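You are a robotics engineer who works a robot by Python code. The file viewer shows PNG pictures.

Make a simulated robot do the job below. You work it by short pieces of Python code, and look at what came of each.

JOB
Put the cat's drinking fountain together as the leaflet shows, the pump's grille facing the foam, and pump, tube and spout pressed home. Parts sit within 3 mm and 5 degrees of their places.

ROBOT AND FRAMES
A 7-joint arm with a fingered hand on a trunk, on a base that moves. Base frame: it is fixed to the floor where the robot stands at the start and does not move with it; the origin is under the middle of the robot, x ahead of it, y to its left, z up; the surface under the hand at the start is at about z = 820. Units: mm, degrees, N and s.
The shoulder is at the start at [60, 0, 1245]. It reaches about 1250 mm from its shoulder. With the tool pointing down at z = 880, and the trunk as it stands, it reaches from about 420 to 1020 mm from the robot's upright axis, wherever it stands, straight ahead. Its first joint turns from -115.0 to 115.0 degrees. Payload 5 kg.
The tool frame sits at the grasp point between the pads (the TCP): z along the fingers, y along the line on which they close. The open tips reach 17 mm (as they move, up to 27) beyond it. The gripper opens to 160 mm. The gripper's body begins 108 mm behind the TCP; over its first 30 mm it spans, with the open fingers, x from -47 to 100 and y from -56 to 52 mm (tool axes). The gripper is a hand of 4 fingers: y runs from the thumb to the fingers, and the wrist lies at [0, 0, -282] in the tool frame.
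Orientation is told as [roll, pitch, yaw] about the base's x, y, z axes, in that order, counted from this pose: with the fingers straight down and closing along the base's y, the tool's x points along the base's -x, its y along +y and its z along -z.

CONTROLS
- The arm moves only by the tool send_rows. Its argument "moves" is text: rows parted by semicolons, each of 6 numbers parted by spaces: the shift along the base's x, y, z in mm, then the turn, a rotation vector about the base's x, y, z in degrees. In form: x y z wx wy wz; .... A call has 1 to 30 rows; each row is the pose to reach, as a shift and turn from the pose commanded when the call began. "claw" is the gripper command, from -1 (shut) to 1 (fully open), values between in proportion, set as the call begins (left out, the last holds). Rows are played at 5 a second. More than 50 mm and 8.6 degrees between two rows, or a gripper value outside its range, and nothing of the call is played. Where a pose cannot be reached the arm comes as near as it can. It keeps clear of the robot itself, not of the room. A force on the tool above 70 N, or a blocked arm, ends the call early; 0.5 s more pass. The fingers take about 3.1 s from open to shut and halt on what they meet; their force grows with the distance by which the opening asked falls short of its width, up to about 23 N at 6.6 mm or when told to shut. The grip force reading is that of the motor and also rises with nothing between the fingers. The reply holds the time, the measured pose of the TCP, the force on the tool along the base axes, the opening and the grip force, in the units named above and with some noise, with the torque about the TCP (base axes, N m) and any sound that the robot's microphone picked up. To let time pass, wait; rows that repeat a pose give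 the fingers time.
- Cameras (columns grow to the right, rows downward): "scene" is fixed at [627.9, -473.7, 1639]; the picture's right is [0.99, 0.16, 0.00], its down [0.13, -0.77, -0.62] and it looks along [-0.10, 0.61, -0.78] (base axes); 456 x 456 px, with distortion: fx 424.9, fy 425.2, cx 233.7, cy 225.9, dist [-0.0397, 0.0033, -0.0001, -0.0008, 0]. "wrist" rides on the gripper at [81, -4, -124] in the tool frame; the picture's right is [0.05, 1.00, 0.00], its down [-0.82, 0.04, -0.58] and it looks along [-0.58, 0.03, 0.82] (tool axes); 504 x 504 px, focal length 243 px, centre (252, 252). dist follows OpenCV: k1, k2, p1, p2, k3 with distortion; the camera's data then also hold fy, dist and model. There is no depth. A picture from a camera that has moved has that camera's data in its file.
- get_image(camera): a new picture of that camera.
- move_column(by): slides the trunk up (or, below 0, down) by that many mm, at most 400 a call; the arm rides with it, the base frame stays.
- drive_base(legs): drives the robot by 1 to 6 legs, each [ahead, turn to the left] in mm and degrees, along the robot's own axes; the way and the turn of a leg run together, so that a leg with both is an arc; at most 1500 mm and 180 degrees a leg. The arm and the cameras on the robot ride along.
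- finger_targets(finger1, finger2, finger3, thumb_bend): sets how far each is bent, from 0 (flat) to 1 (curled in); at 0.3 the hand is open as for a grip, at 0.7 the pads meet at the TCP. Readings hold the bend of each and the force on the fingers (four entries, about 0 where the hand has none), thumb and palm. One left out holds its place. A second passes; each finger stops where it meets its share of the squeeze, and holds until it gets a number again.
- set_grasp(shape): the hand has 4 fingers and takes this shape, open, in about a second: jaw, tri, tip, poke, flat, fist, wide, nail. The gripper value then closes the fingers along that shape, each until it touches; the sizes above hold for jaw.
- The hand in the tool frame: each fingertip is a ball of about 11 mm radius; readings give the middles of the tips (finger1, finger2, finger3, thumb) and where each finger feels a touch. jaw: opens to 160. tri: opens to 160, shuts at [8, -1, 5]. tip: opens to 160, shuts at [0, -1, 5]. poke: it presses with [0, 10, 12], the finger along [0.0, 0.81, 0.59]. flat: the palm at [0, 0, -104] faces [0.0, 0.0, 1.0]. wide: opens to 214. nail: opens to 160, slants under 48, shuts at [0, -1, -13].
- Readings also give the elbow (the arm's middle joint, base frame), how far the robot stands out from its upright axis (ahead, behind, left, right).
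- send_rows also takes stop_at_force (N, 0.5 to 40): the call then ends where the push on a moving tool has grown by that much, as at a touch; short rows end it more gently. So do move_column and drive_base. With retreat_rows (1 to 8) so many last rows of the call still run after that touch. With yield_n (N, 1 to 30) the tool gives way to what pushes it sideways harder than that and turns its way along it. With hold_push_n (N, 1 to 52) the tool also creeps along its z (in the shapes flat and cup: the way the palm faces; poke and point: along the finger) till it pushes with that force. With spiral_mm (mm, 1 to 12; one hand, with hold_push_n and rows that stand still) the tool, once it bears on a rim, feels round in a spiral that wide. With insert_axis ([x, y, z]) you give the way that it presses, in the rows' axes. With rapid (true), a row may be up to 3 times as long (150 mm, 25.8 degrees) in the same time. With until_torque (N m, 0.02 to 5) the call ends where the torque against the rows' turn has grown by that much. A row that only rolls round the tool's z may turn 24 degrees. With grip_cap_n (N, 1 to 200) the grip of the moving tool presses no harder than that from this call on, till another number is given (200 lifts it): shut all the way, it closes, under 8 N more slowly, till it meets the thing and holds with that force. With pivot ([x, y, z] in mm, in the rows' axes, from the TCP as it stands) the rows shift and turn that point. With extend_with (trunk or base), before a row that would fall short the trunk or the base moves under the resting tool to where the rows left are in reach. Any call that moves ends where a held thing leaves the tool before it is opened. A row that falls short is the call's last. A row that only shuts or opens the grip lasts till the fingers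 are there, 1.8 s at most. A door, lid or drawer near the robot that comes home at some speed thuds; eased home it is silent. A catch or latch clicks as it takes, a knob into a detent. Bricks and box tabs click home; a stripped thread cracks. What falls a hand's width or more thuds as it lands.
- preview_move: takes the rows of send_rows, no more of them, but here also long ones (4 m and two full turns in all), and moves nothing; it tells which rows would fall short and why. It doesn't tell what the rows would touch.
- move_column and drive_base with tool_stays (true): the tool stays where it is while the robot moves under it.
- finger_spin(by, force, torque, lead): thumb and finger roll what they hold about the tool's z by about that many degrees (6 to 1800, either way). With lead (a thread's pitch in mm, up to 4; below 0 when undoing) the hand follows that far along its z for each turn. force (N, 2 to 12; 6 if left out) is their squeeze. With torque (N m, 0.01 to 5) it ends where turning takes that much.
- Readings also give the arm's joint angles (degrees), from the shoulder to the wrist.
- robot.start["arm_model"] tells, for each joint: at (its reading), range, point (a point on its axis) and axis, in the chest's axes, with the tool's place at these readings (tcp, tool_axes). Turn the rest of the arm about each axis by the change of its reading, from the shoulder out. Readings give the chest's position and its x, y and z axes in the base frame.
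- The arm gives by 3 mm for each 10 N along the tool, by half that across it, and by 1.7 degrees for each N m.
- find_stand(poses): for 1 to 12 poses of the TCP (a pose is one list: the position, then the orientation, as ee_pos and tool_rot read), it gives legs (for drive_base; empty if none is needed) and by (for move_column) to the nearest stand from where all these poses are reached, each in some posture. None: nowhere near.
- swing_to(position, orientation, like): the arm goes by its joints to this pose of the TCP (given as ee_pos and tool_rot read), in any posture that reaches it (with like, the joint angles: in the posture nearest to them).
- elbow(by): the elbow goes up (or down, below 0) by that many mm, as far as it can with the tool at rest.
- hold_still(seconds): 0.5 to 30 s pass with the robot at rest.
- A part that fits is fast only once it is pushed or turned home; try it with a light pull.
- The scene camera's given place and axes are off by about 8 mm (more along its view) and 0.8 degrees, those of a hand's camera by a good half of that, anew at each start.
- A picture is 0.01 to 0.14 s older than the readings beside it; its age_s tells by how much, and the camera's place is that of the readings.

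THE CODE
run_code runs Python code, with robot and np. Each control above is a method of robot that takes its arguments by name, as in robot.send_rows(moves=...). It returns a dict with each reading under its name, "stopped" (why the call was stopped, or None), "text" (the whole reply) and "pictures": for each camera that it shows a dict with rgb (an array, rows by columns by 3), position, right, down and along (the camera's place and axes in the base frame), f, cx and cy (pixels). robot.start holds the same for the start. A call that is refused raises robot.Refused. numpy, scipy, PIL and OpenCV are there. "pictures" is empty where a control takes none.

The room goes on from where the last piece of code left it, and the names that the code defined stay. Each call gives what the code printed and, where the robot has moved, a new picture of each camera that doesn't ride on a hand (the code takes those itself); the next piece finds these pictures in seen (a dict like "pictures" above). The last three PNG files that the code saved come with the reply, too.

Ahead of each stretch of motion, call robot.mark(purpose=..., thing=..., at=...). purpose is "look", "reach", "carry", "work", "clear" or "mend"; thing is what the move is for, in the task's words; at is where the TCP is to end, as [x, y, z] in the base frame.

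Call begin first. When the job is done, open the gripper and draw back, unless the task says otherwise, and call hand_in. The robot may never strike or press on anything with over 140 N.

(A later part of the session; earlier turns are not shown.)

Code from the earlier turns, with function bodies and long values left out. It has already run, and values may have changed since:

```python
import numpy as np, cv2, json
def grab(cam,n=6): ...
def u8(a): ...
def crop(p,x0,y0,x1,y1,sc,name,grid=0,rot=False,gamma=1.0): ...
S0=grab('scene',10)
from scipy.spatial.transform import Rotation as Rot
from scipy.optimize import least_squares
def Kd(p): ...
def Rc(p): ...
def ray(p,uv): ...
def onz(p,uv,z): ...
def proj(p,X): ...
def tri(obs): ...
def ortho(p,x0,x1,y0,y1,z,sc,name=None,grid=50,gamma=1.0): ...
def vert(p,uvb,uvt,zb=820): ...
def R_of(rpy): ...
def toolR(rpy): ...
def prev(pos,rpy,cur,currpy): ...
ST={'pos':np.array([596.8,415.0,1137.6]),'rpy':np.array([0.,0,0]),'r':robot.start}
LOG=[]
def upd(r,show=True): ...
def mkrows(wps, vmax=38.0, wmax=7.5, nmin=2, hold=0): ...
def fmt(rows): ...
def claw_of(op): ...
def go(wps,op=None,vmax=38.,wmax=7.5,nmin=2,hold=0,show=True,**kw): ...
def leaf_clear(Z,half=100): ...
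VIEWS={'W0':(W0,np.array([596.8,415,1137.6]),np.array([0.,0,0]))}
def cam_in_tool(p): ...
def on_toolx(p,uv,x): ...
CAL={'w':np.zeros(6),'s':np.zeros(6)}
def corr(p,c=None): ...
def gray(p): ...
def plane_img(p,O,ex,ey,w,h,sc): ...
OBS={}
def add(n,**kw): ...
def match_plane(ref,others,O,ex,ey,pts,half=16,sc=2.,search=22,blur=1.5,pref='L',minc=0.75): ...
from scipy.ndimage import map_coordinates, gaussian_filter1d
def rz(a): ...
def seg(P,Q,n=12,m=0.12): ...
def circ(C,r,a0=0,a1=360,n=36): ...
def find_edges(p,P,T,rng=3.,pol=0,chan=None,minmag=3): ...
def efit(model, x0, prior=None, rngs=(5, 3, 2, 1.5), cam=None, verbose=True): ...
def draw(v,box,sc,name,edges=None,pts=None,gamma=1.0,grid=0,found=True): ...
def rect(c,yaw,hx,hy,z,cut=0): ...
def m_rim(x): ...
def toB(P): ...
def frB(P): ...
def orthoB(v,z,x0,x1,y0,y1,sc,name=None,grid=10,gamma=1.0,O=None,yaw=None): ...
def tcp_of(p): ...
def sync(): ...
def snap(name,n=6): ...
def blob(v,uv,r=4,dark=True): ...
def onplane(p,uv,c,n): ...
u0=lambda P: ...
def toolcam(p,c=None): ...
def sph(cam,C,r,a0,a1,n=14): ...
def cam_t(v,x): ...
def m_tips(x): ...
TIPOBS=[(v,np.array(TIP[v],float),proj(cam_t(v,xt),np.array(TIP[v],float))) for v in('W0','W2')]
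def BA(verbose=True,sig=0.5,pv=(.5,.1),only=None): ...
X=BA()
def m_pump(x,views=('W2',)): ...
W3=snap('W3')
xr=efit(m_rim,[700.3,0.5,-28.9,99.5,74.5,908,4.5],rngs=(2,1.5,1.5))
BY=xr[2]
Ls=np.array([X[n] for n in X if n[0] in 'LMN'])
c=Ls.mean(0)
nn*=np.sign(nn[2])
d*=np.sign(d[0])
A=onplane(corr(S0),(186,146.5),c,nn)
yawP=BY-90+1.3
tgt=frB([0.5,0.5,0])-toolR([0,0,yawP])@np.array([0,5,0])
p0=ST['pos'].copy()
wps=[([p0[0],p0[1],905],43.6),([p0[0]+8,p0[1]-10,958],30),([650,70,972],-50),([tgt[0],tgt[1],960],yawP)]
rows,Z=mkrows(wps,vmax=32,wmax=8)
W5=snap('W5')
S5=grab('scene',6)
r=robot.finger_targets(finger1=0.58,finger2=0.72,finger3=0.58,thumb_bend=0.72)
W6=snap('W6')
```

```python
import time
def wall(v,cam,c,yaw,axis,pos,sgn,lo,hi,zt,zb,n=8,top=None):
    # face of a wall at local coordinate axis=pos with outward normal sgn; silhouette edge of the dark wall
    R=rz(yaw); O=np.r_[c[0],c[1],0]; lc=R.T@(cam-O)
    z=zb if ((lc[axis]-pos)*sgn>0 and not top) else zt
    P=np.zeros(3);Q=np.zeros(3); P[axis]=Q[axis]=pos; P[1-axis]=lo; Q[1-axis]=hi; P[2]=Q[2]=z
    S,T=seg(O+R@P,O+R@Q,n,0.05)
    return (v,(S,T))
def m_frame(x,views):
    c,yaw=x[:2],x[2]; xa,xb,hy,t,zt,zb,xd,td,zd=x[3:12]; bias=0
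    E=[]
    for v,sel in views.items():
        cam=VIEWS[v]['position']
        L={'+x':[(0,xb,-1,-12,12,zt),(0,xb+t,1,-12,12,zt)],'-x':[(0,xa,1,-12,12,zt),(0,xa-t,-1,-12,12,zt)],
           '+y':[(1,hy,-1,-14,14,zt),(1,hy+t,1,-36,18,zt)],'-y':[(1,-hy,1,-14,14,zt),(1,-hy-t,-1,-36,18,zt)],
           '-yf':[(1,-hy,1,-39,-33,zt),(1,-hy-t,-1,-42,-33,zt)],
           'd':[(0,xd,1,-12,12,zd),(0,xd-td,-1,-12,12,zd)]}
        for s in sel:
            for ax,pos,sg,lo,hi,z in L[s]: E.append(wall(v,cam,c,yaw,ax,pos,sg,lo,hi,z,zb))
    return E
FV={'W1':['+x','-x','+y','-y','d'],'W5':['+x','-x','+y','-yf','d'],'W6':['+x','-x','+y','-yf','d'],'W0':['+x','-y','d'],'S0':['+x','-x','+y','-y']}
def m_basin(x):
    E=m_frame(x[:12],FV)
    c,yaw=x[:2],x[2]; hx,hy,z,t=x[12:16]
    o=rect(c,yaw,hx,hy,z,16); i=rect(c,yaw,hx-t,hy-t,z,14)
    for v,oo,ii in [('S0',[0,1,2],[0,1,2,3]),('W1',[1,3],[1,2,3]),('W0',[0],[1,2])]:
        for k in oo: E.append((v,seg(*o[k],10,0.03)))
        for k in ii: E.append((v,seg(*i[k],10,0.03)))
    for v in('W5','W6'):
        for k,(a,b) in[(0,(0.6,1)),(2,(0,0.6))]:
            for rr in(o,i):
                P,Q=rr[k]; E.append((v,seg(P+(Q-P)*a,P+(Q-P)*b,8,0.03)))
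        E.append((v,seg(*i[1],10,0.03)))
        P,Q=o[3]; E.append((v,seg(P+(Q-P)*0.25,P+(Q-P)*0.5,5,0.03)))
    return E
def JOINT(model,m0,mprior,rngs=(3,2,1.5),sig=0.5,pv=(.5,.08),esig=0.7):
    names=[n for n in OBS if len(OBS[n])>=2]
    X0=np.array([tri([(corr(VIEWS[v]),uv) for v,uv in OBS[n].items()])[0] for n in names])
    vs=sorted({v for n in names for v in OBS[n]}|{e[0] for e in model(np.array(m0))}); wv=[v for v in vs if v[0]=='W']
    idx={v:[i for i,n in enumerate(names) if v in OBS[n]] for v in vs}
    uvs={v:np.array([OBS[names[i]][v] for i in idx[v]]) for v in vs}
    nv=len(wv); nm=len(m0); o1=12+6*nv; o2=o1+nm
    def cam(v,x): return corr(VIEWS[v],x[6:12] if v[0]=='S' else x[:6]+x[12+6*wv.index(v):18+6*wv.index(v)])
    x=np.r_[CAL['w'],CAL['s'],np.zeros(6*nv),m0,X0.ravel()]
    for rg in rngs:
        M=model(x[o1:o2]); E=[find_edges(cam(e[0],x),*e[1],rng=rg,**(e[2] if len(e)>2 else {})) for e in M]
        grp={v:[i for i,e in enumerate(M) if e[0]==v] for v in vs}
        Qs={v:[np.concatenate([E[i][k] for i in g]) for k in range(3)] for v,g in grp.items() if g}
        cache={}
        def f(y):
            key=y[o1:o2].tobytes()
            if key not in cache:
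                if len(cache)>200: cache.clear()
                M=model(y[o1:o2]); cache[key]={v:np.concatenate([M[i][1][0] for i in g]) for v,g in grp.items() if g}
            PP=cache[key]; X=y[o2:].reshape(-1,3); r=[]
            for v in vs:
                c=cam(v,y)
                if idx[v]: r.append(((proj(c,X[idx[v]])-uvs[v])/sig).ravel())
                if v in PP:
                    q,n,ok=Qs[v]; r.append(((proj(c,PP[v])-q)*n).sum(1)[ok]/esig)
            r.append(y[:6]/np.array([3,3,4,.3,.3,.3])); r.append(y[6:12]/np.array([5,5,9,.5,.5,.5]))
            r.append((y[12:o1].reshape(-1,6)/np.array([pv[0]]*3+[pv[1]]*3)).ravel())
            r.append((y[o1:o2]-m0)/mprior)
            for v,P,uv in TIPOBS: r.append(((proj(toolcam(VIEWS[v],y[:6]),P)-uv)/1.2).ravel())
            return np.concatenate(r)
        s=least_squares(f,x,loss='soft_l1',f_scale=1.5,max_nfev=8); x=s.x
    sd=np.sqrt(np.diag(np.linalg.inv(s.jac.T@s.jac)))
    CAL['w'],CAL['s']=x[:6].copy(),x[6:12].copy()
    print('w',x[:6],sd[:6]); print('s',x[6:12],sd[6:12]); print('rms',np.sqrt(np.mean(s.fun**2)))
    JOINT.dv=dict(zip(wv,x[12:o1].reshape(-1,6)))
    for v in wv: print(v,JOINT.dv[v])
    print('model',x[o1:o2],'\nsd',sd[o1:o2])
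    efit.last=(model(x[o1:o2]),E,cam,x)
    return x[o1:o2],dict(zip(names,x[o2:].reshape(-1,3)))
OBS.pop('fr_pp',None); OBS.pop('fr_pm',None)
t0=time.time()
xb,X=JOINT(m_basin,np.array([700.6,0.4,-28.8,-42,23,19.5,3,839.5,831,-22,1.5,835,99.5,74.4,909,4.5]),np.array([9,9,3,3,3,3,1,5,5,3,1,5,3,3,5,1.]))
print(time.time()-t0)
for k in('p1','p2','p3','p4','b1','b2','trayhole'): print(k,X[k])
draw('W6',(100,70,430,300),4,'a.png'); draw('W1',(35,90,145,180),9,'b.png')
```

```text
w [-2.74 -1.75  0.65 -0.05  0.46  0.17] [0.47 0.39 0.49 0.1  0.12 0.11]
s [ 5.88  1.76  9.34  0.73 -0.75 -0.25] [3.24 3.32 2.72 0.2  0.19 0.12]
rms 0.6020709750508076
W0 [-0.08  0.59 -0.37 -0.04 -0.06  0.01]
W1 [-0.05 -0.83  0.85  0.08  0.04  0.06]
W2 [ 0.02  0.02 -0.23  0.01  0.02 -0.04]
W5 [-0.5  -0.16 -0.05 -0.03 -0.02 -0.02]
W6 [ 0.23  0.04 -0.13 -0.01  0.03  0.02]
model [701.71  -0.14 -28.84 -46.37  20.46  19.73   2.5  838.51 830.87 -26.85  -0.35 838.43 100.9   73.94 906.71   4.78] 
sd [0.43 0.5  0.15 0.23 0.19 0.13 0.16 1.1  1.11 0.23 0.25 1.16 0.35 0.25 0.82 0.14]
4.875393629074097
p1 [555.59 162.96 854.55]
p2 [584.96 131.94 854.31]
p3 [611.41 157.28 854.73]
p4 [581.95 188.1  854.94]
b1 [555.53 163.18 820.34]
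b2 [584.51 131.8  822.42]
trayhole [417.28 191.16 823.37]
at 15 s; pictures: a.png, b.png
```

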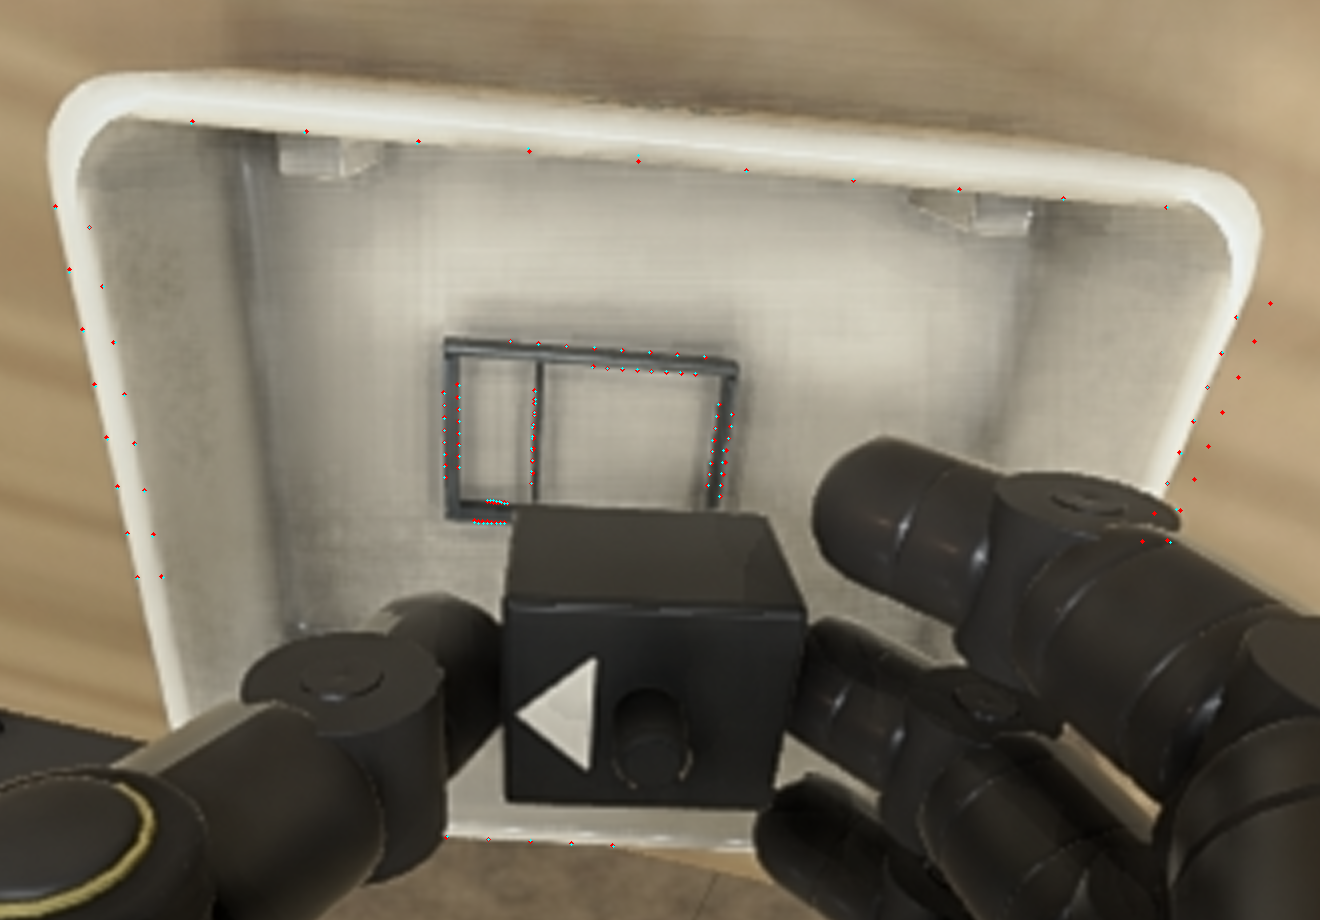

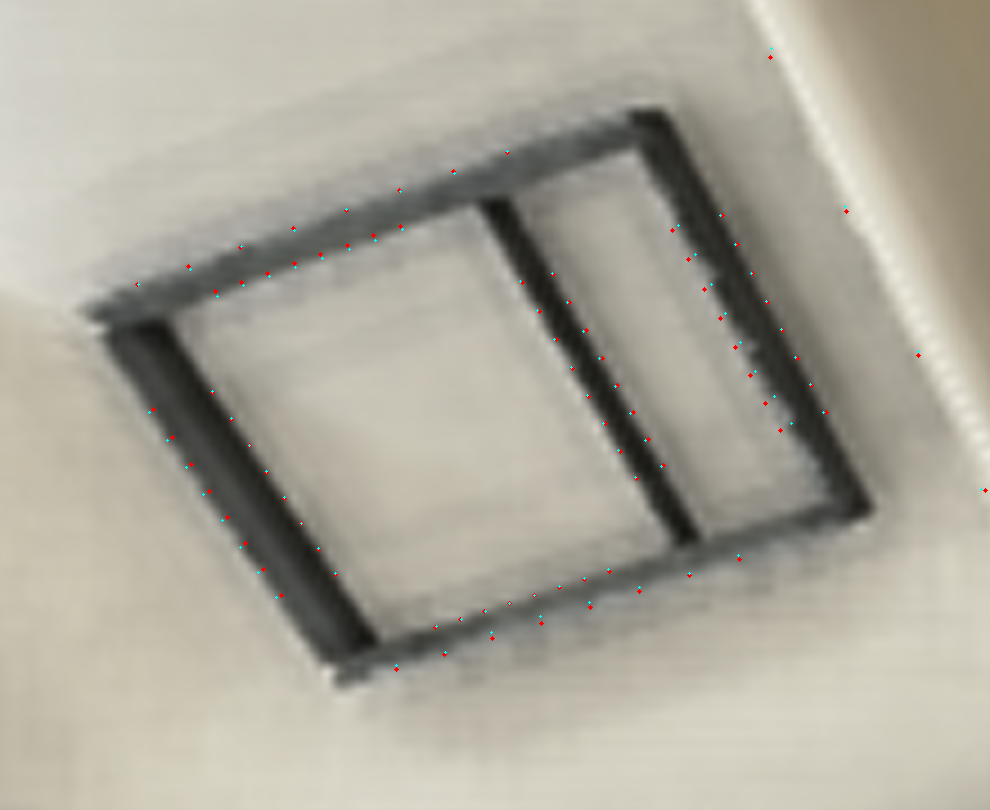

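```python
def find_edges(p,P,T,rng=3.,pol=0,chan=None,minmag=3,bright=None):
    uv=proj(p,P); t=proj(p,P+T*0.2)-uv; t/=np.linalg.norm(t,axis=1)[:,None]+1e-9
    n=np.c_[t[:,1],-t[:,0]]
    if bright is not None:
        b=proj(p,P+np.array(bright)*0.2)-uv; n=n*np.sign((b*n).sum(1))[:,None]; pol=1
    s=np.arange(-rng-2,rng+2.01,0.25); im=p['rgb']
    ims=[im[...,c] for c in range(3)] if chan is None else [im@np.array(chan,float)]
    G=[]
    for I in ims:
        prof=0
        for o in(-1,0,1):
            q=uv[:,None,:]+s[None,:,None]*n[:,None,:]+o*t[:,None,:]
            prof=prof+map_coordinates(I,[q[...,1],q[...,0]],order=1,mode='nearest')/3
        G.append(gaussian_filter1d(prof,2,axis=1,order=1)*4)
    G=np.array(G)
    g=np.sqrt((G**2).mean(0)) if pol==0 else pol*G.mean(0)
    g=g[:,8:-8]; ss=s[8:-8]
    k=np.argmax(g,1); ok=(k>0)&(k<len(ss)-1)&(g.max(1)>minmag)&(uv>2).all(1)&(uv<im.shape[0]-3).all(1)
    k=np.clip(k,1,len(ss)-2); i=np.arange(len(k))
    den=g[i,k-1]-2*g[i,k]+g[i,k+1]; off=ss[k]+0.25*0.5*(g[i,k-1]-g[i,k+1])/np.where(abs(den)<1e-9,-1,den)
    return uv+off[:,None]*n,n,ok
def wall(v,cam,c,yaw,axis,pos,sgn,lo,hi,zt,zb,n=8,top=None):
    R=rz(yaw); O=np.r_[c[0],c[1],0]; lc=R.T@(cam-O)
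    z=zb if ((lc[axis]-pos)*sgn>0 and not top) else zt
    P=np.zeros(3);Q=np.zeros(3); P[axis]=Q[axis]=pos; P[1-axis]=lo; Q[1-axis]=hi; P[2]=Q[2]=z
    S,T=seg(O+R@P,O+R@Q,n,0.05)
    return (v,(S,T),{'bright':R[:,axis]*sgn})
def sidedir(yaw,k): return rz(yaw+90*k)[:,0]
def m_basin(x):
    E=m_frame(x[:12],FV)
    c,yaw=x[:2],x[2]; hx,hy,z,t=x[12:16]
    o=rect(c,yaw,hx,hy,z,16); i=rect(c,yaw,hx-t,hy-t,z,14)
    def ad(v,rr,k,a=0,b=1,n=10):
        P,Q=rr[k]; E.append((v,seg(P+(Q-P)*a,P+(Q-P)*b,n,0.03),{'bright':sidedir(yaw,k)*(-1 if rr is o else 1)}))
    for v,oo,ii in [('S0',[0,1,2],[0,1,2,3]),('W1',[1,3],[1,2,3]),('W0',[0],[1,2])]:
        for k in oo: ad(v,o,k)
        for k in ii: ad(v,i,k)
    for v in('W5','W6'):
        for k,(a,b) in[(0,(0.68,1)),(2,(0,0.6))]:
            for rr in(o,i): ad(v,rr,k,a,b,8)
        ad(v,i,1); ad(v,o,3,0.25,0.5,5)
    return E
xb,X=JOINT(m_basin,np.array([700,0.7,-28.8,-43.5,22.5,19.5,2.7,838.5,831,-23.5,1.0,836,98.5,74,907,4.5]),np.array([9,9,3,3,3,3,1,5,5,3,1,5,3,3,5,1.]),rngs=(5,3,2,1.5))
for k in('p1','p2','p3','p4','b1','b2','trayhole'): print(k,X[k])
draw('W6',(100,70,430,300),4,'a.png'); draw('W1',(0,0,200,260),4,'b.png'); draw('S0',(240,225,380,360),7,'c.png')
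```

```text
w [-2.68 -1.53  0.62  0.05  0.5   0.19] [0.45 0.38 0.5  0.1  0.11 0.11]
s [-0.54  1.2  12.71  0.72 -0.42 -0.15] [2.73 2.96 2.52 0.18 0.16 0.11]
rms 0.3885571189794405
W0 [-0.2   0.39 -0.1  -0.04 -0.03 -0.01]
W1 [ 0.13 -0.97  0.81  0.05  0.03  0.06]
W2 [ 0.22 -0.07 -0.22  0.02  0.04 -0.04]
W5 [-0.26 -0.05 -0.24 -0.01 -0.02 -0.01]
W6 [ 0.47  0.1  -0.36 -0.    0.03  0.04]
model [700.19   0.56 -28.78 -44.37  22.69  19.76   2.64 837.09 829.32 -22.71   1.8  833.55  99.61  74.47 905.39   5.08] 
sd [0.42 0.49 0.14 0.21 0.18 0.12 0.16 1.06 1.06 0.21 0.25 1.13 0.32 0.24 0.81 0.12]
p1 [555.14 163.23 854.11]
p2 [584.55 132.16 853.82]
p3 [611.01 157.54 854.23]
p4 [581.51 188.39 854.51]
b1 [555.01 163.43 819.88]
b2 [583.83 131.82 822.9 ]
trayhole [417.23 190.81 824.67]
at 15 s; pictures: a.png, b.png, c.png
```

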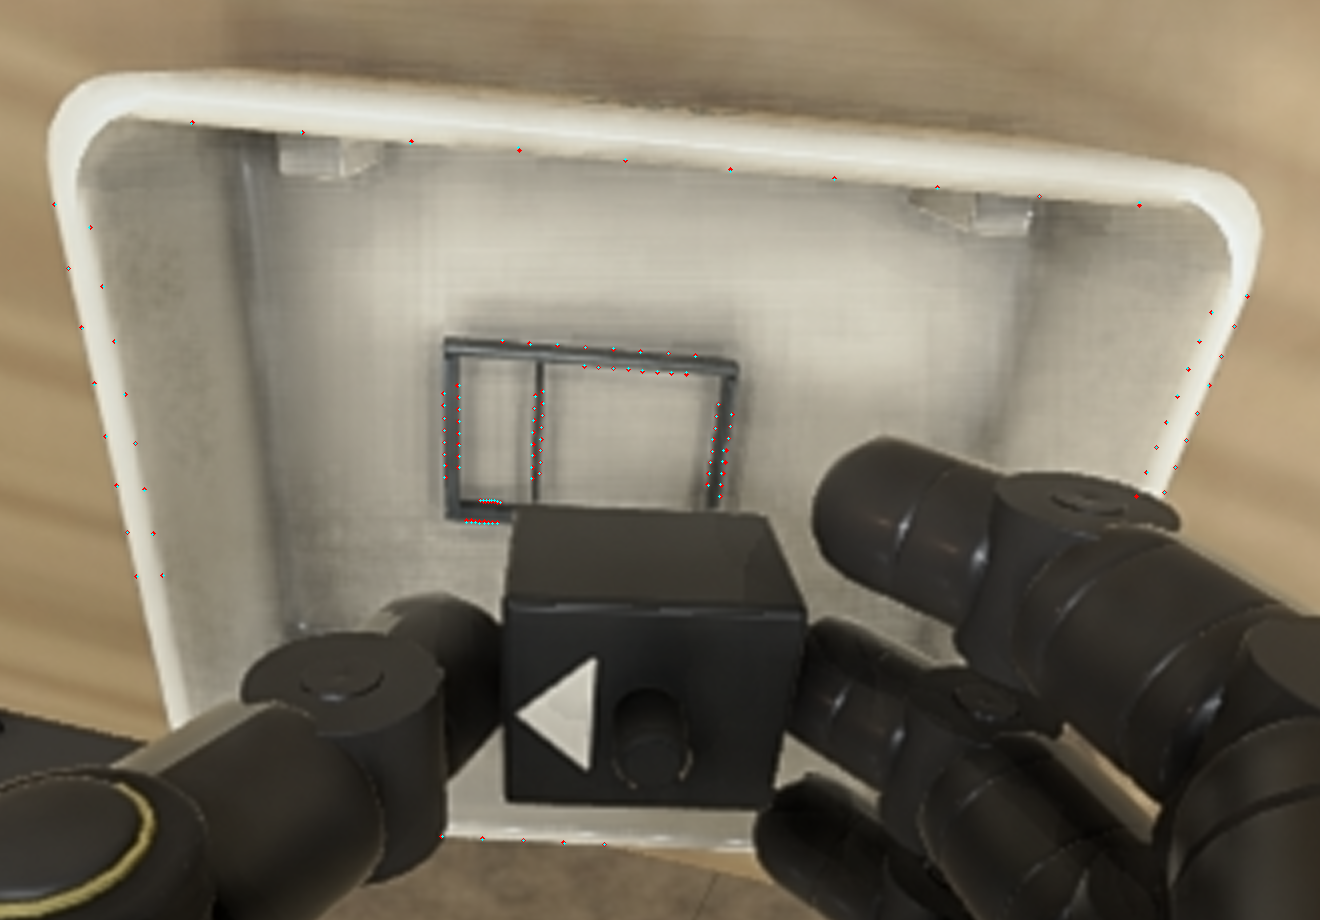

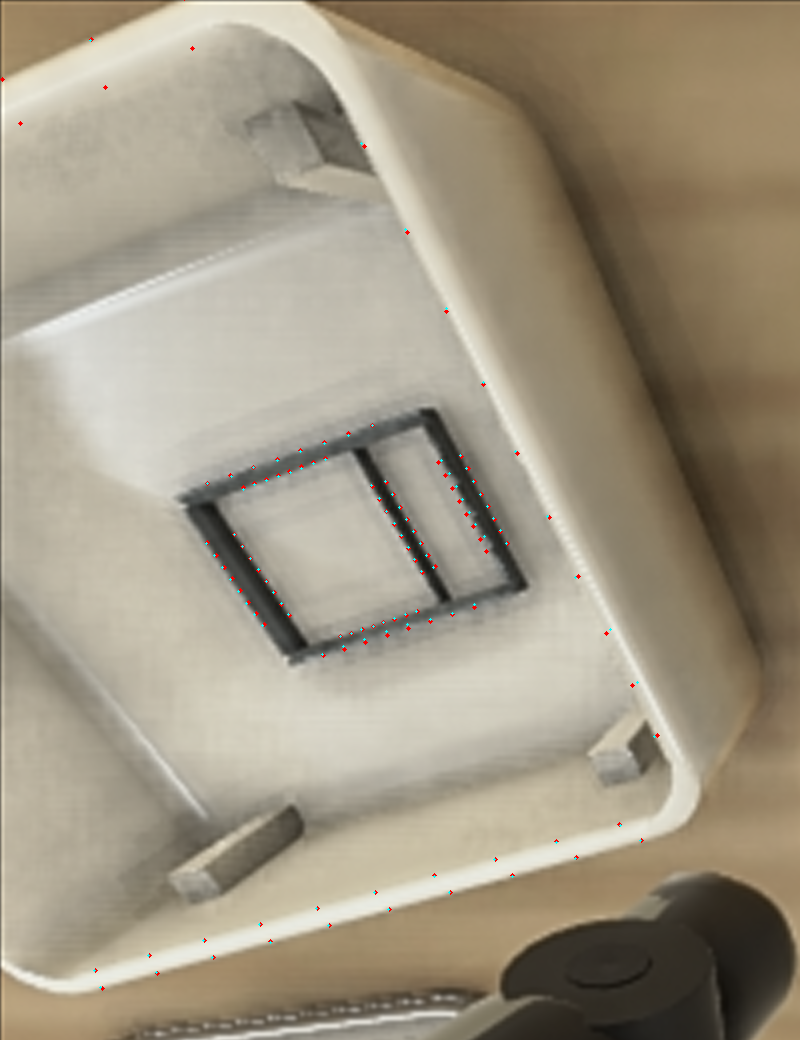

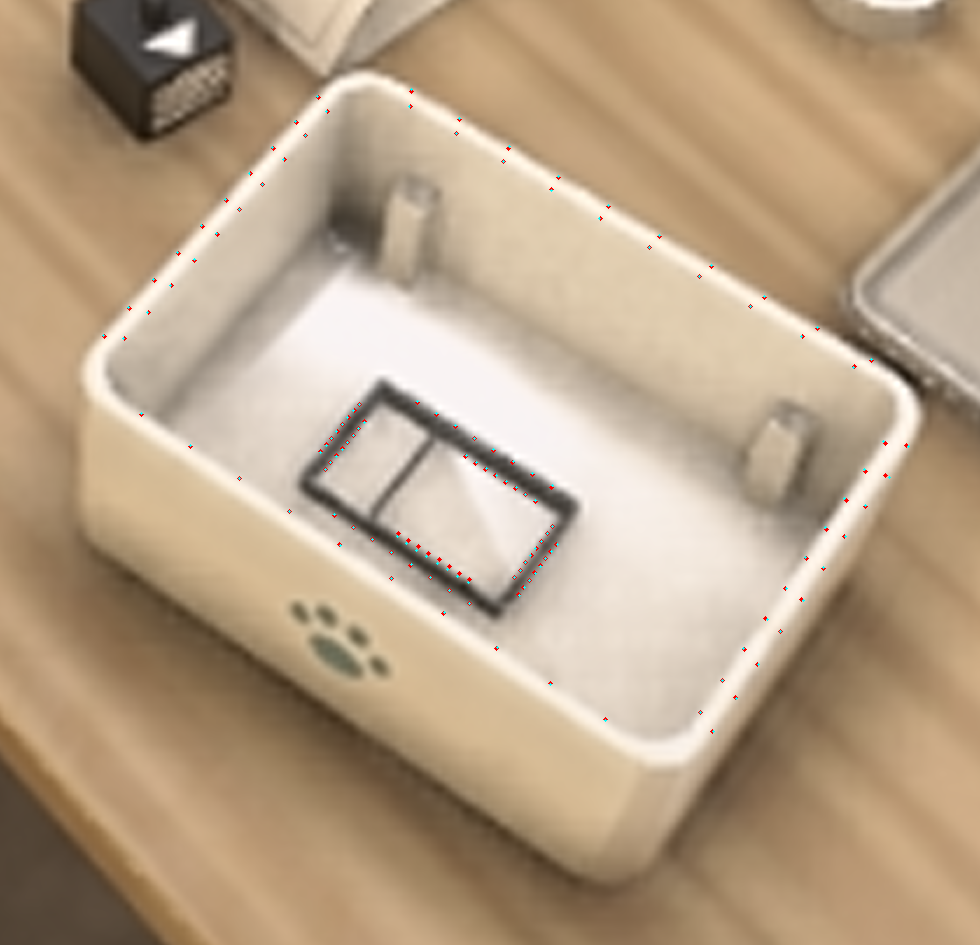

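```python
BC=xb[:2].copy(); BY=xb[2]
def boxedges(c,R,hx,hy,h,which,n=10):
    # c: centre of the top face; R: box axes (z up); which: list of (face 't'/'b'/'v', side k, a, b)
    E=[]
    T=rect([0,0],0,hx,hy,0); Bm=rect([0,0],0,hx,hy,-h)
    for w in which:
        f,k=w[:2]; a,b=(w[2:4] if len(w)>2 else (0,1))
        if f=='v': P,Q=T[k][0],Bm[k][0]
        else: P,Q=(T if f=='t' else Bm)[k]
        P,Q=P+(Q-P)*a,P+(Q-P)*b
        E.append(seg(c+R@P,c+R@Q,n,0.1))
    return E
def heldcam(v,x): return toolcam(VIEWS[v])
# pump frame: x toward the back face (= tool y), z up (= -tool z), y = z cross x = tool x
RPT=np.array([[0,1,0],[1,0,0],[0,0,-1.]]).T
def m_heldpump(v,which):
    def m(x):
        R=RPT@Rot.from_rotvec(x[3:6],degrees=True).as_matrix()
        return [(v,e) for e in boxedges(x[:3],R,21.4,18.35,34,which)]
    return m
wh=[('t',0),('t',1),('t',2),('t',3),('b',1),('v',1),('v',2)]
xh=efit(m_heldpump('W6',wh),[0,4.3,-0.5,0,0,0],prior=[5,5,1.0,3,3,5],cam=heldcam,rngs=(4,3,2,1.5))
draw('W6',(200,180,330,290),9,'a.png',gamma=0.6)
# same model on the still pump (W3) as a check of the method
t,_,R=tcp_of(W3); cc=R.T@(np.mean([X[k] for k in('p1','p2','p3','p4')],0)-t); print('expected',cc)
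xh3=efit(m_heldpump('W3',wh),list(cc)+[0,0,0],prior=[5,5,1.0,3,3,5],cam=heldcam,rngs=(4,3,2,1.5))
draw('W3',(200,180,330,290),9,'b.png',gamma=0.6)
```

```text
fit [ 0.19  4.52 -2.41  0.68  1.7  -0.56] 
 sd [0.18 0.09 0.29 0.28 0.47 0.35] medres px 0.21 n 74
expected [-2.01 -0.22 -3.34]
fit [-1.69 -0.56 -5.46  2.39  0.3  -0.41] 
 sd [0.23 0.09 0.3  0.42 0.45 0.39] medres px 0.29 n 68
at 15 s; pictures: a.png, b.png
```

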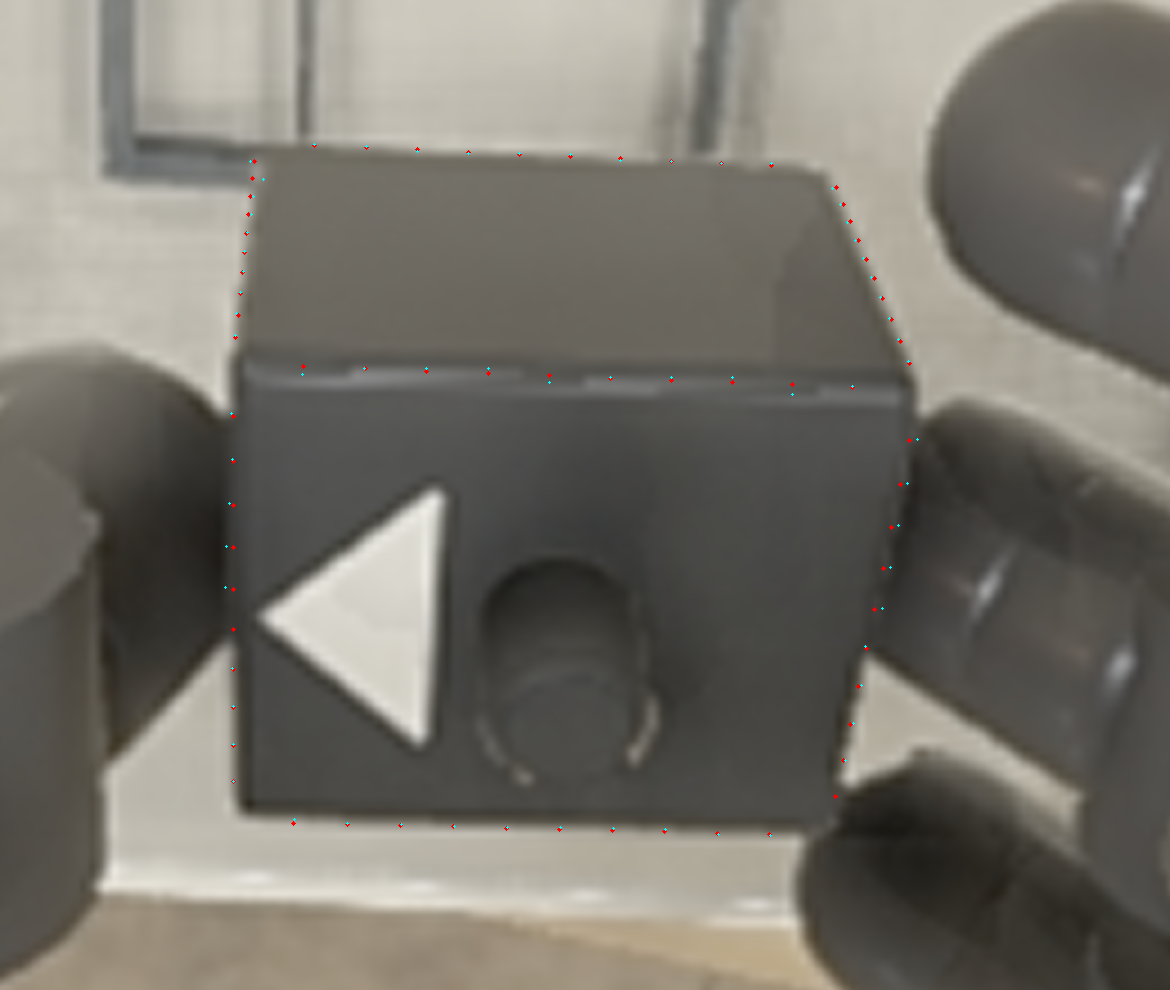

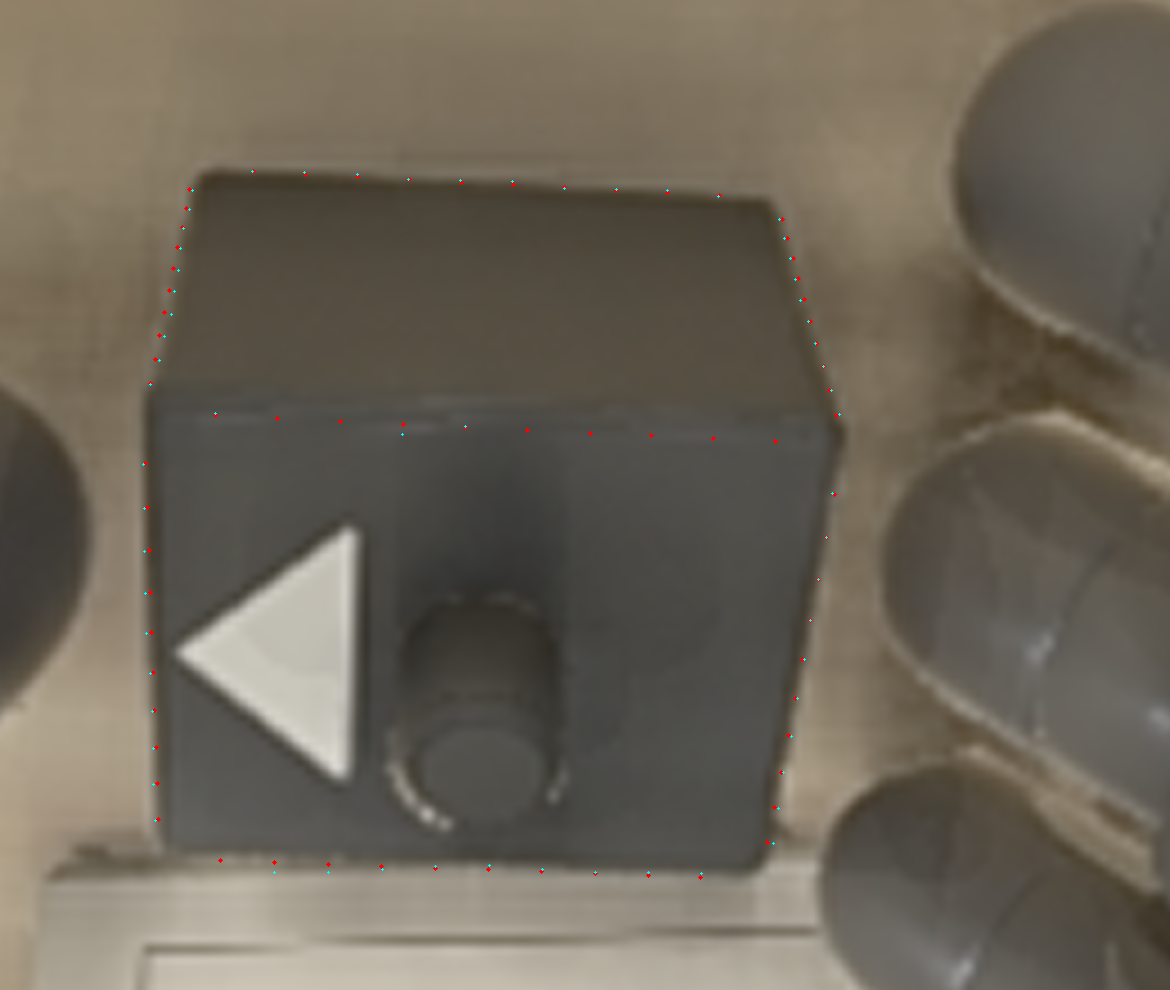

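```python
def est(*ps):
    return np.mean([np.array(p,float) for p in ps],0)
ST['pos']=est(VIEWS['W5']['tcp'],VIEWS['W6']['tcp'],LOG[-1]['ee_pos'],LOG[-2]['ee_pos']); ST['rpy']=est(VIEWS['W5']['rpy'],VIEWS['W6']['rpy'],LOG[-1]['tool_rot'],LOG[-2]['tool_rot'])
yawP=BY-90
tgt=frB([0,0,0])-toolR([0,0,yawP])@np.array([-0.9,4.0,0]); print(ST['pos'],tgt)
go([([tgt[0],tgt[1],876],yawP)],vmax=22,hold=1)
W7=snap('W7'); S7=grab('scene',6); VIEWS['S7']=S7
def snapfix(name):
    p=VIEWS[name]; ST['pos']=est(p['tcp'],ST['r']['ee_pos']); ST['rpy']=est(p['rpy'],ST['r']['tool_rot']); print('est',ST['pos'],ST['rpy'])
snapfix('W7')
def rectline(c,yaw,xa,xb_,ya,yb,z): return [np.r_[c[0],c[1],0]+rz(yaw)@np.array([x,y,z]) for x,y in[(xa,ya),(xb_,ya),(xb_,yb),(xa,yb),(xa,ya)]]
draw('W7',(170,150,340,290),8,'a.png',edges=[rectline(BC,BY,-22.7,22.7,-19.8,19.8,837)],gamma=0.7,grid=10)
crop(S7,260,230,360,330,9,'b.png')
```

```text
[696.45   4.29 959.39] [697.12   3.28   0.  ]
stopped: None
time_s: 17.2
ee_pos: [697.4, 1.6, 876.9]
tool_rot: [0.0, -0.2, -119.1]
wrist_force: [-0.2, -1.7, -0.8]
ft_torque: [-0.02, 0.03, 0.02]
opening: 56.2
gripper_force: 7.2
bend: [0.57, 0.58, 0.57, 0.65]
finger forces: [0.1, 7.1, 0.0, 0.0, 7.1, 0.1]
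fingertips: [[29.2, 35.9, 5.8], [-0.1, 34.0, 9.3], [-30.2, 35.9, 6.6], [0.6, -28.3, 6.9]]
touch: [-, [0.3, 26.0, 9.2], -, [-0.2, -18.5, 6.9]]
joint angles: [-6.2, 47.5, -7.6, 106.6, 12.0, 26.7, 19.4]
elbow: [457.0, 37.9, 1552.1]
joints allow a turn about the tool's z of: [190.0, -250.0]
chest position: [-0.1, -1.0, 1245.0]
W7 tcp [698.25   2.59 876.97] [   0.14   -0.32 -119.07]
est [697.83   2.09 876.93] [   0.07   -0.26 -119.09]
at 17 s; pictures: scene, a.png, b.png
```

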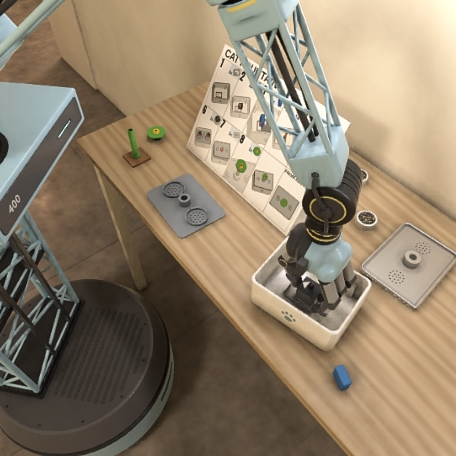

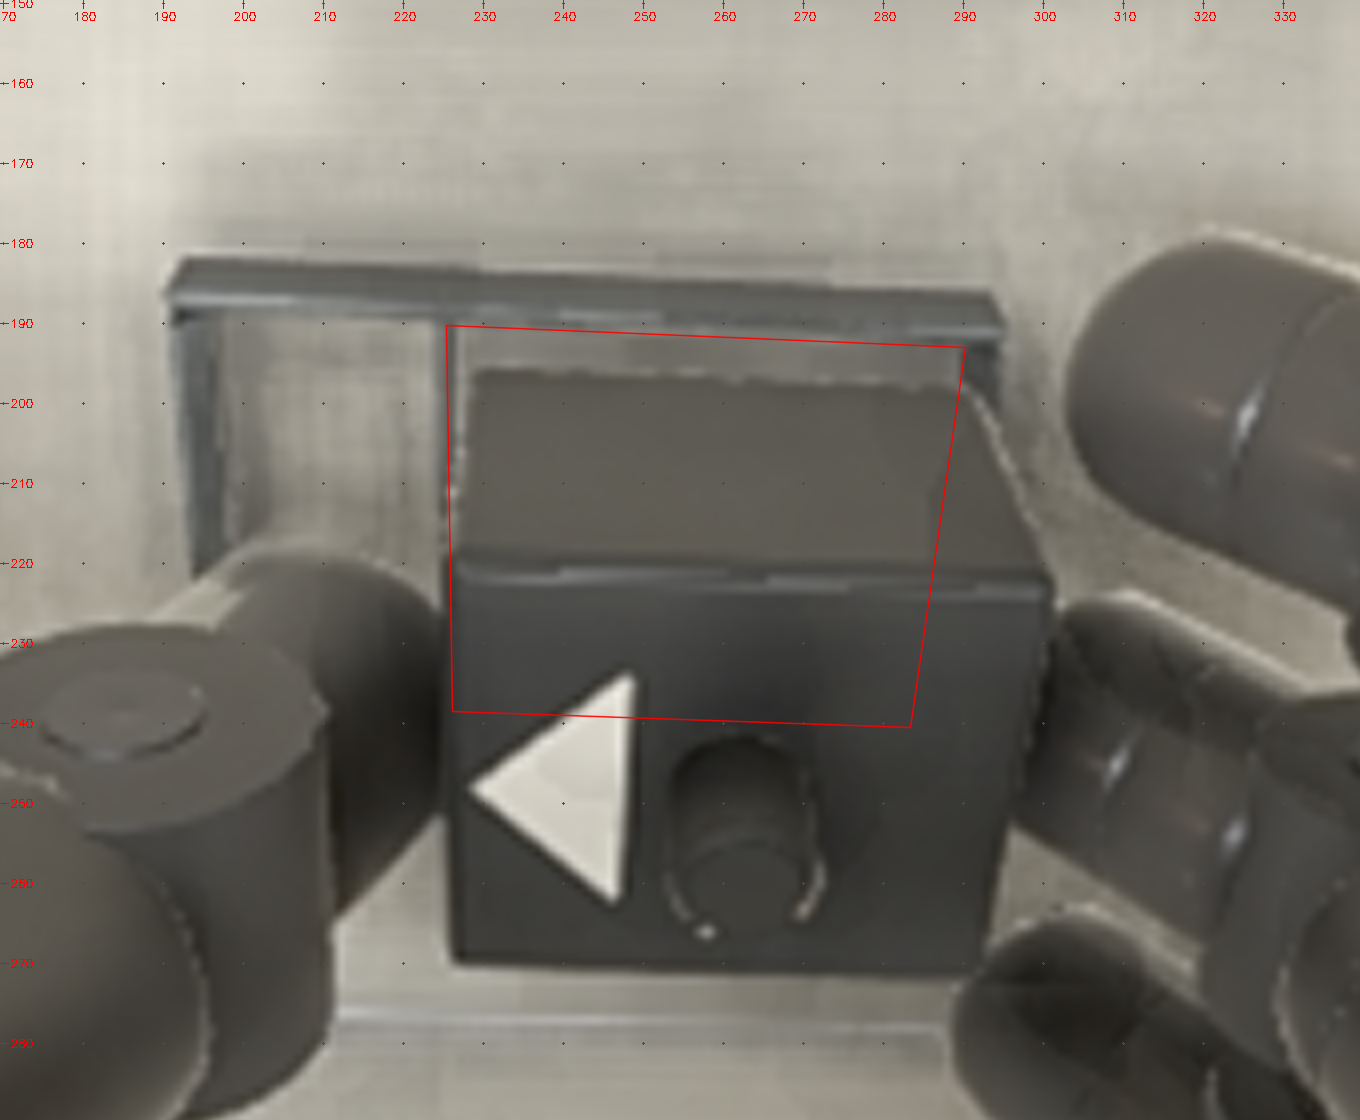

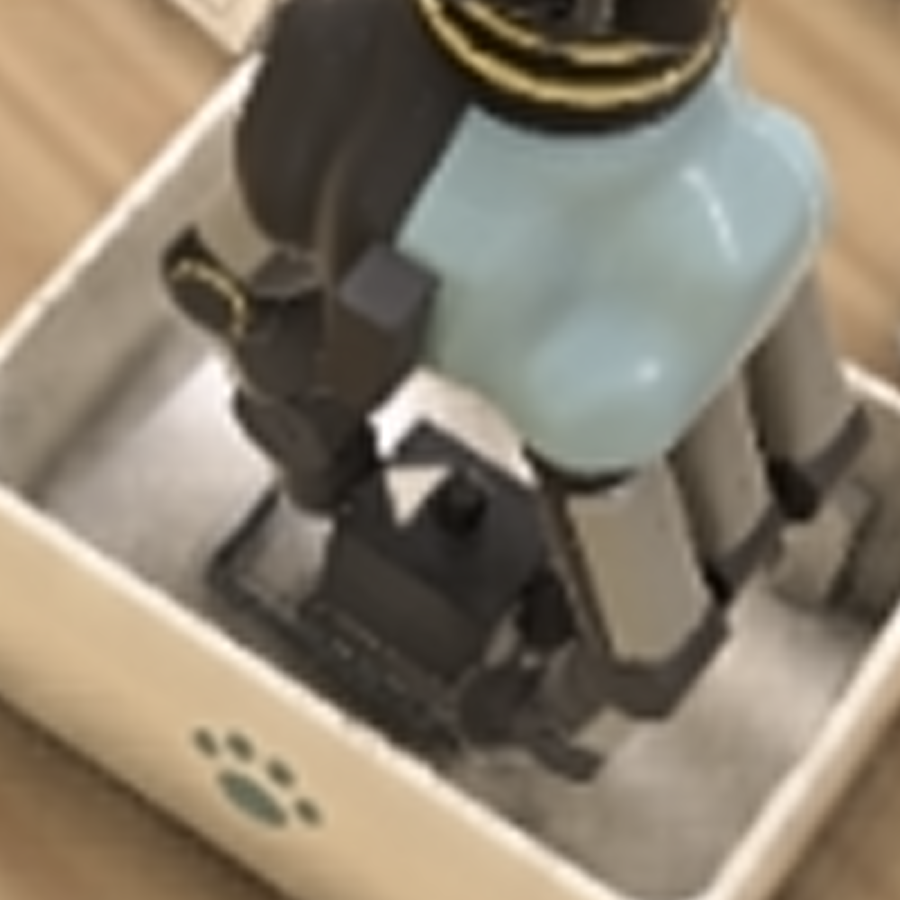

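```python
c7=corr(W7)
for n,uv,z in [('pump bl',(228.7,195.6),843),('pump br',(290.2,198),843),('wall inner',(260,190.7),837),('wall outer top L',(190,186.3),837),('wall outer top R',(295.7,190.6),837),('wall foot L',(192.5,181.7),829),('wall foot R',(293.7,186),829),('div R',(226.7,193),833.5),('div L',(223.8,193),833.5),('end inner foot',(289.3,194),829),('end inner foot L',(197,200),829)]:
    print(n,toB(onz(c7,uv,z)))
```

```text
pump bl [-19.95  18.47 843.  ]
pump br [ 22.05  18.57 843.  ]
wall inner [  1.42  20.52 837.  ]
wall outer top L [-46.85  21.55 837.  ]
wall outer top R [ 26.31  21.69 837.  ]
wall foot L [-46.6   21.97 829.  ]
wall foot R [ 26.07  22.02 829.  ]
div R [-22.03  16.41 833.5 ]
div L [-24.09  16.32 833.5 ]
end inner foot [ 23.72  15.84 829.  ]
end inner foot L [-44.56   8.14 829.  ]
at 17 s; pictures: none, as the robot has not moved
```

```python
robot.mark(purpose='work',thing='pump',at=[697.8,2.3,861])
rows=[[0,0.2,-z,0,0,0] for z in (3,6,9,11,13,15,17,19)]
r=robot.send_rows(moves=fmt(rows),stop_at_force=4); upd(r)
W8=snap('W8'); snapfix('W8')
draw('W8',(170,150,340,290),8,'a.png',edges=[rectline(BC,BY,-22.7,22.7,-19.8,19.8,837)],gamma=0.7,grid=10)
```

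```text
stopped: stopped in row 7: the force on the tool changed by as much as was asked; the commanded pose now lies on the row's line, as far along as the tool got
time_s: 19.1
ee_pos: [696.6, 0.8, 864.3]
tool_rot: [0.1, -0.2, -119.1]
wrist_force: [-0.9, 0.1, -0.8]
ft_torque: [0.0, 0.01, 0.0]
opening: 56.8
gripper_force: 7.2
bend: [0.57, 0.58, 0.57, 0.65]
finger forces: [0.0, 7.1, 0.1, 0.1, 8.0, 0.0]
fingertips: [[29.2, 35.9, 5.8], [-0.1, 34.0, 9.3], [-30.2, 35.9, 6.6], [0.0, -29.5, 6.8]]
touch: [-, [0.2, 25.2, 8.8], -, [0.7, -19.2, 7.4]]
joint angles: [-6.0, 48.7, -7.3, 106.5, 12.1, 25.5, 19.2]
elbow: [464.3, 34.2, 1541.8]
joints allow a turn about the tool's z of: [200.0, -250.0]
chest position: [-0.0, -0.8, 1245.0]
heard: snap
stopped in row 7: the force on the tool changed by as much as was asked; the commanded pose now lies on the row's line, as far along as the tool got
W8 tcp [696.92   2.03 863.65] [   0.21   -0.31 -119.06]
est [696.76   1.42 863.98] [   0.15   -0.25 -119.08]
at 19 s; pictures: scene, a.png
```

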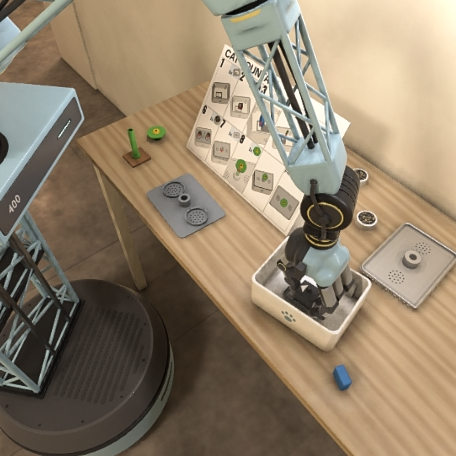

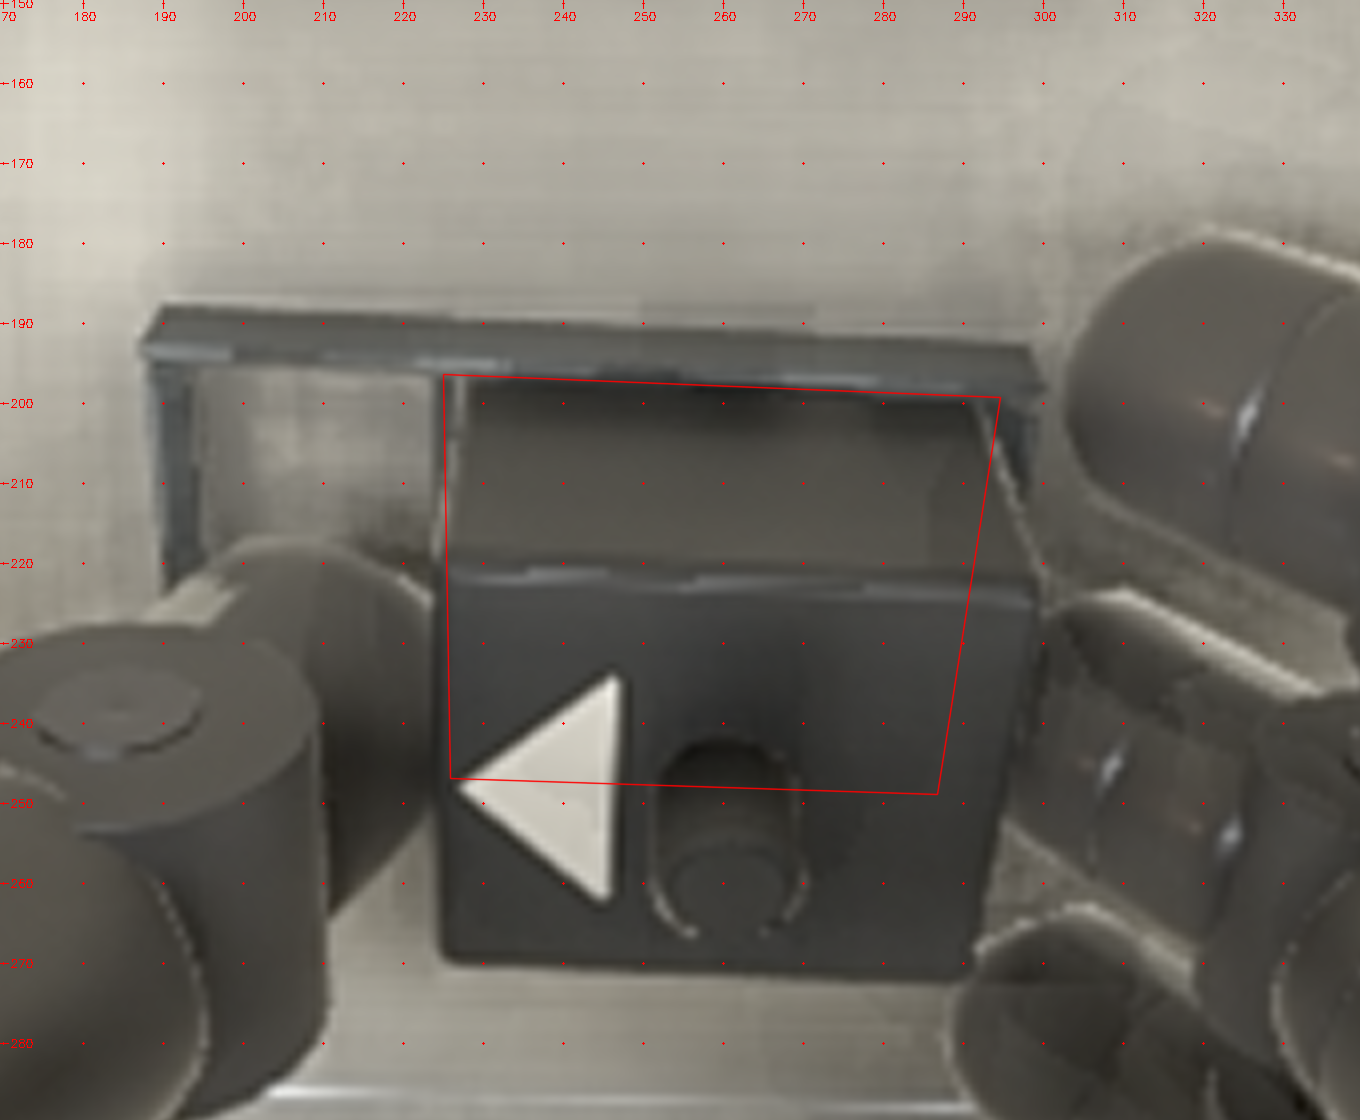

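```python
r=robot.send_rows(moves='0 0 -1.5 0 0 0; 0 0 -3 0 0 0; 0 0 -3 0 0 0; 0 0 -3 0 0 0'); upd(r)
r=robot.send_rows(moves='0 0 2.5 0 0 0; 0 0 4.5 0 0 0; 0 0 4.5 0 0 0; 0 0 4.5 0 0 0'); upd(r)
W9=snap('W9'); snapfix('W9')
draw('W9',(170,150,340,290),8,'a.png',edges=[rectline(BC,BY,-22.7,22.7,-19.8,19.8,837)],gamma=0.7,grid=10)
```

```text
stopped: None
time_s: 20.0
ee_pos: [696.6, 0.8, 863.8]
tool_rot: [0.1, -0.2, -119.1]
wrist_force: [-2.3, -0.9, 3.3]
mean force: [-1.4, 0.08, 4.08]
ft_torque: [0.0, 0.0, 0.01]
opening: 56.7
gripper_force: 7.7
bend: [0.57, 0.58, 0.57, 0.65]
finger forces: [0.0, 7.5, 0.0, 0.0, 8.5, 0.0]
fingertips: [[29.2, 35.9, 5.8], [0.5, 33.3, 8.8], [-30.2, 35.9, 6.6], [0.0, -29.5, 6.8]]
touch: [-, [0.4, 26.0, 8.9], -, [0.2, -17.7, 6.6]]
joint angles: [-5.9, 48.8, -7.3, 106.4, 12.2, 25.4, 19.2]
elbow: [464.3, 34.2, 1541.8]
joints allow a turn about the tool's z of: [200.0, -250.0]
chest position: [-0.4, -0.8, 1245.1]
stopped: None
time_s: 21.0
ee_pos: [696.6, 0.7, 864.8]
tool_rot: [0.1, -0.3, -119.1]
wrist_force: [-1.5, -0.9, -4.6]
mean force: [-0.71, -0.86, -4.87]
ft_torque: [-0.01, 0.02, 0.0]
opening: 57.0
gripper_force: 6.9
bend: [0.57, 0.58, 0.57, 0.65]
finger forces: [0.0, 6.8, 0.1, 0.1, 7.1, 0.0]
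fingertips: [[29.2, 35.9, 5.8], [0.7, 35.1, 9.3], [-30.2, 35.9, 6.6], [0.0, -29.5, 6.8]]
touch: [-, [-1.0, 25.2, 9.8], -, [0.0, -19.1, 7.2]]
joint angles: [-6.0, 48.6, -7.3, 106.5, 12.1, 25.6, 19.2]
elbow: [462.9, 35.1, 1544.9]
joints allow a turn about the tool's z of: [200.0, -250.0]
chest position: [0.2, -0.8, 1245.0]
W9 tcp [696.87   2.04 864.06] [   0.19   -0.31 -119.05]
est [696.74   1.37 864.43] [   0.14   -0.31 -119.08]
at 21 s; pictures: scene, a.png
```

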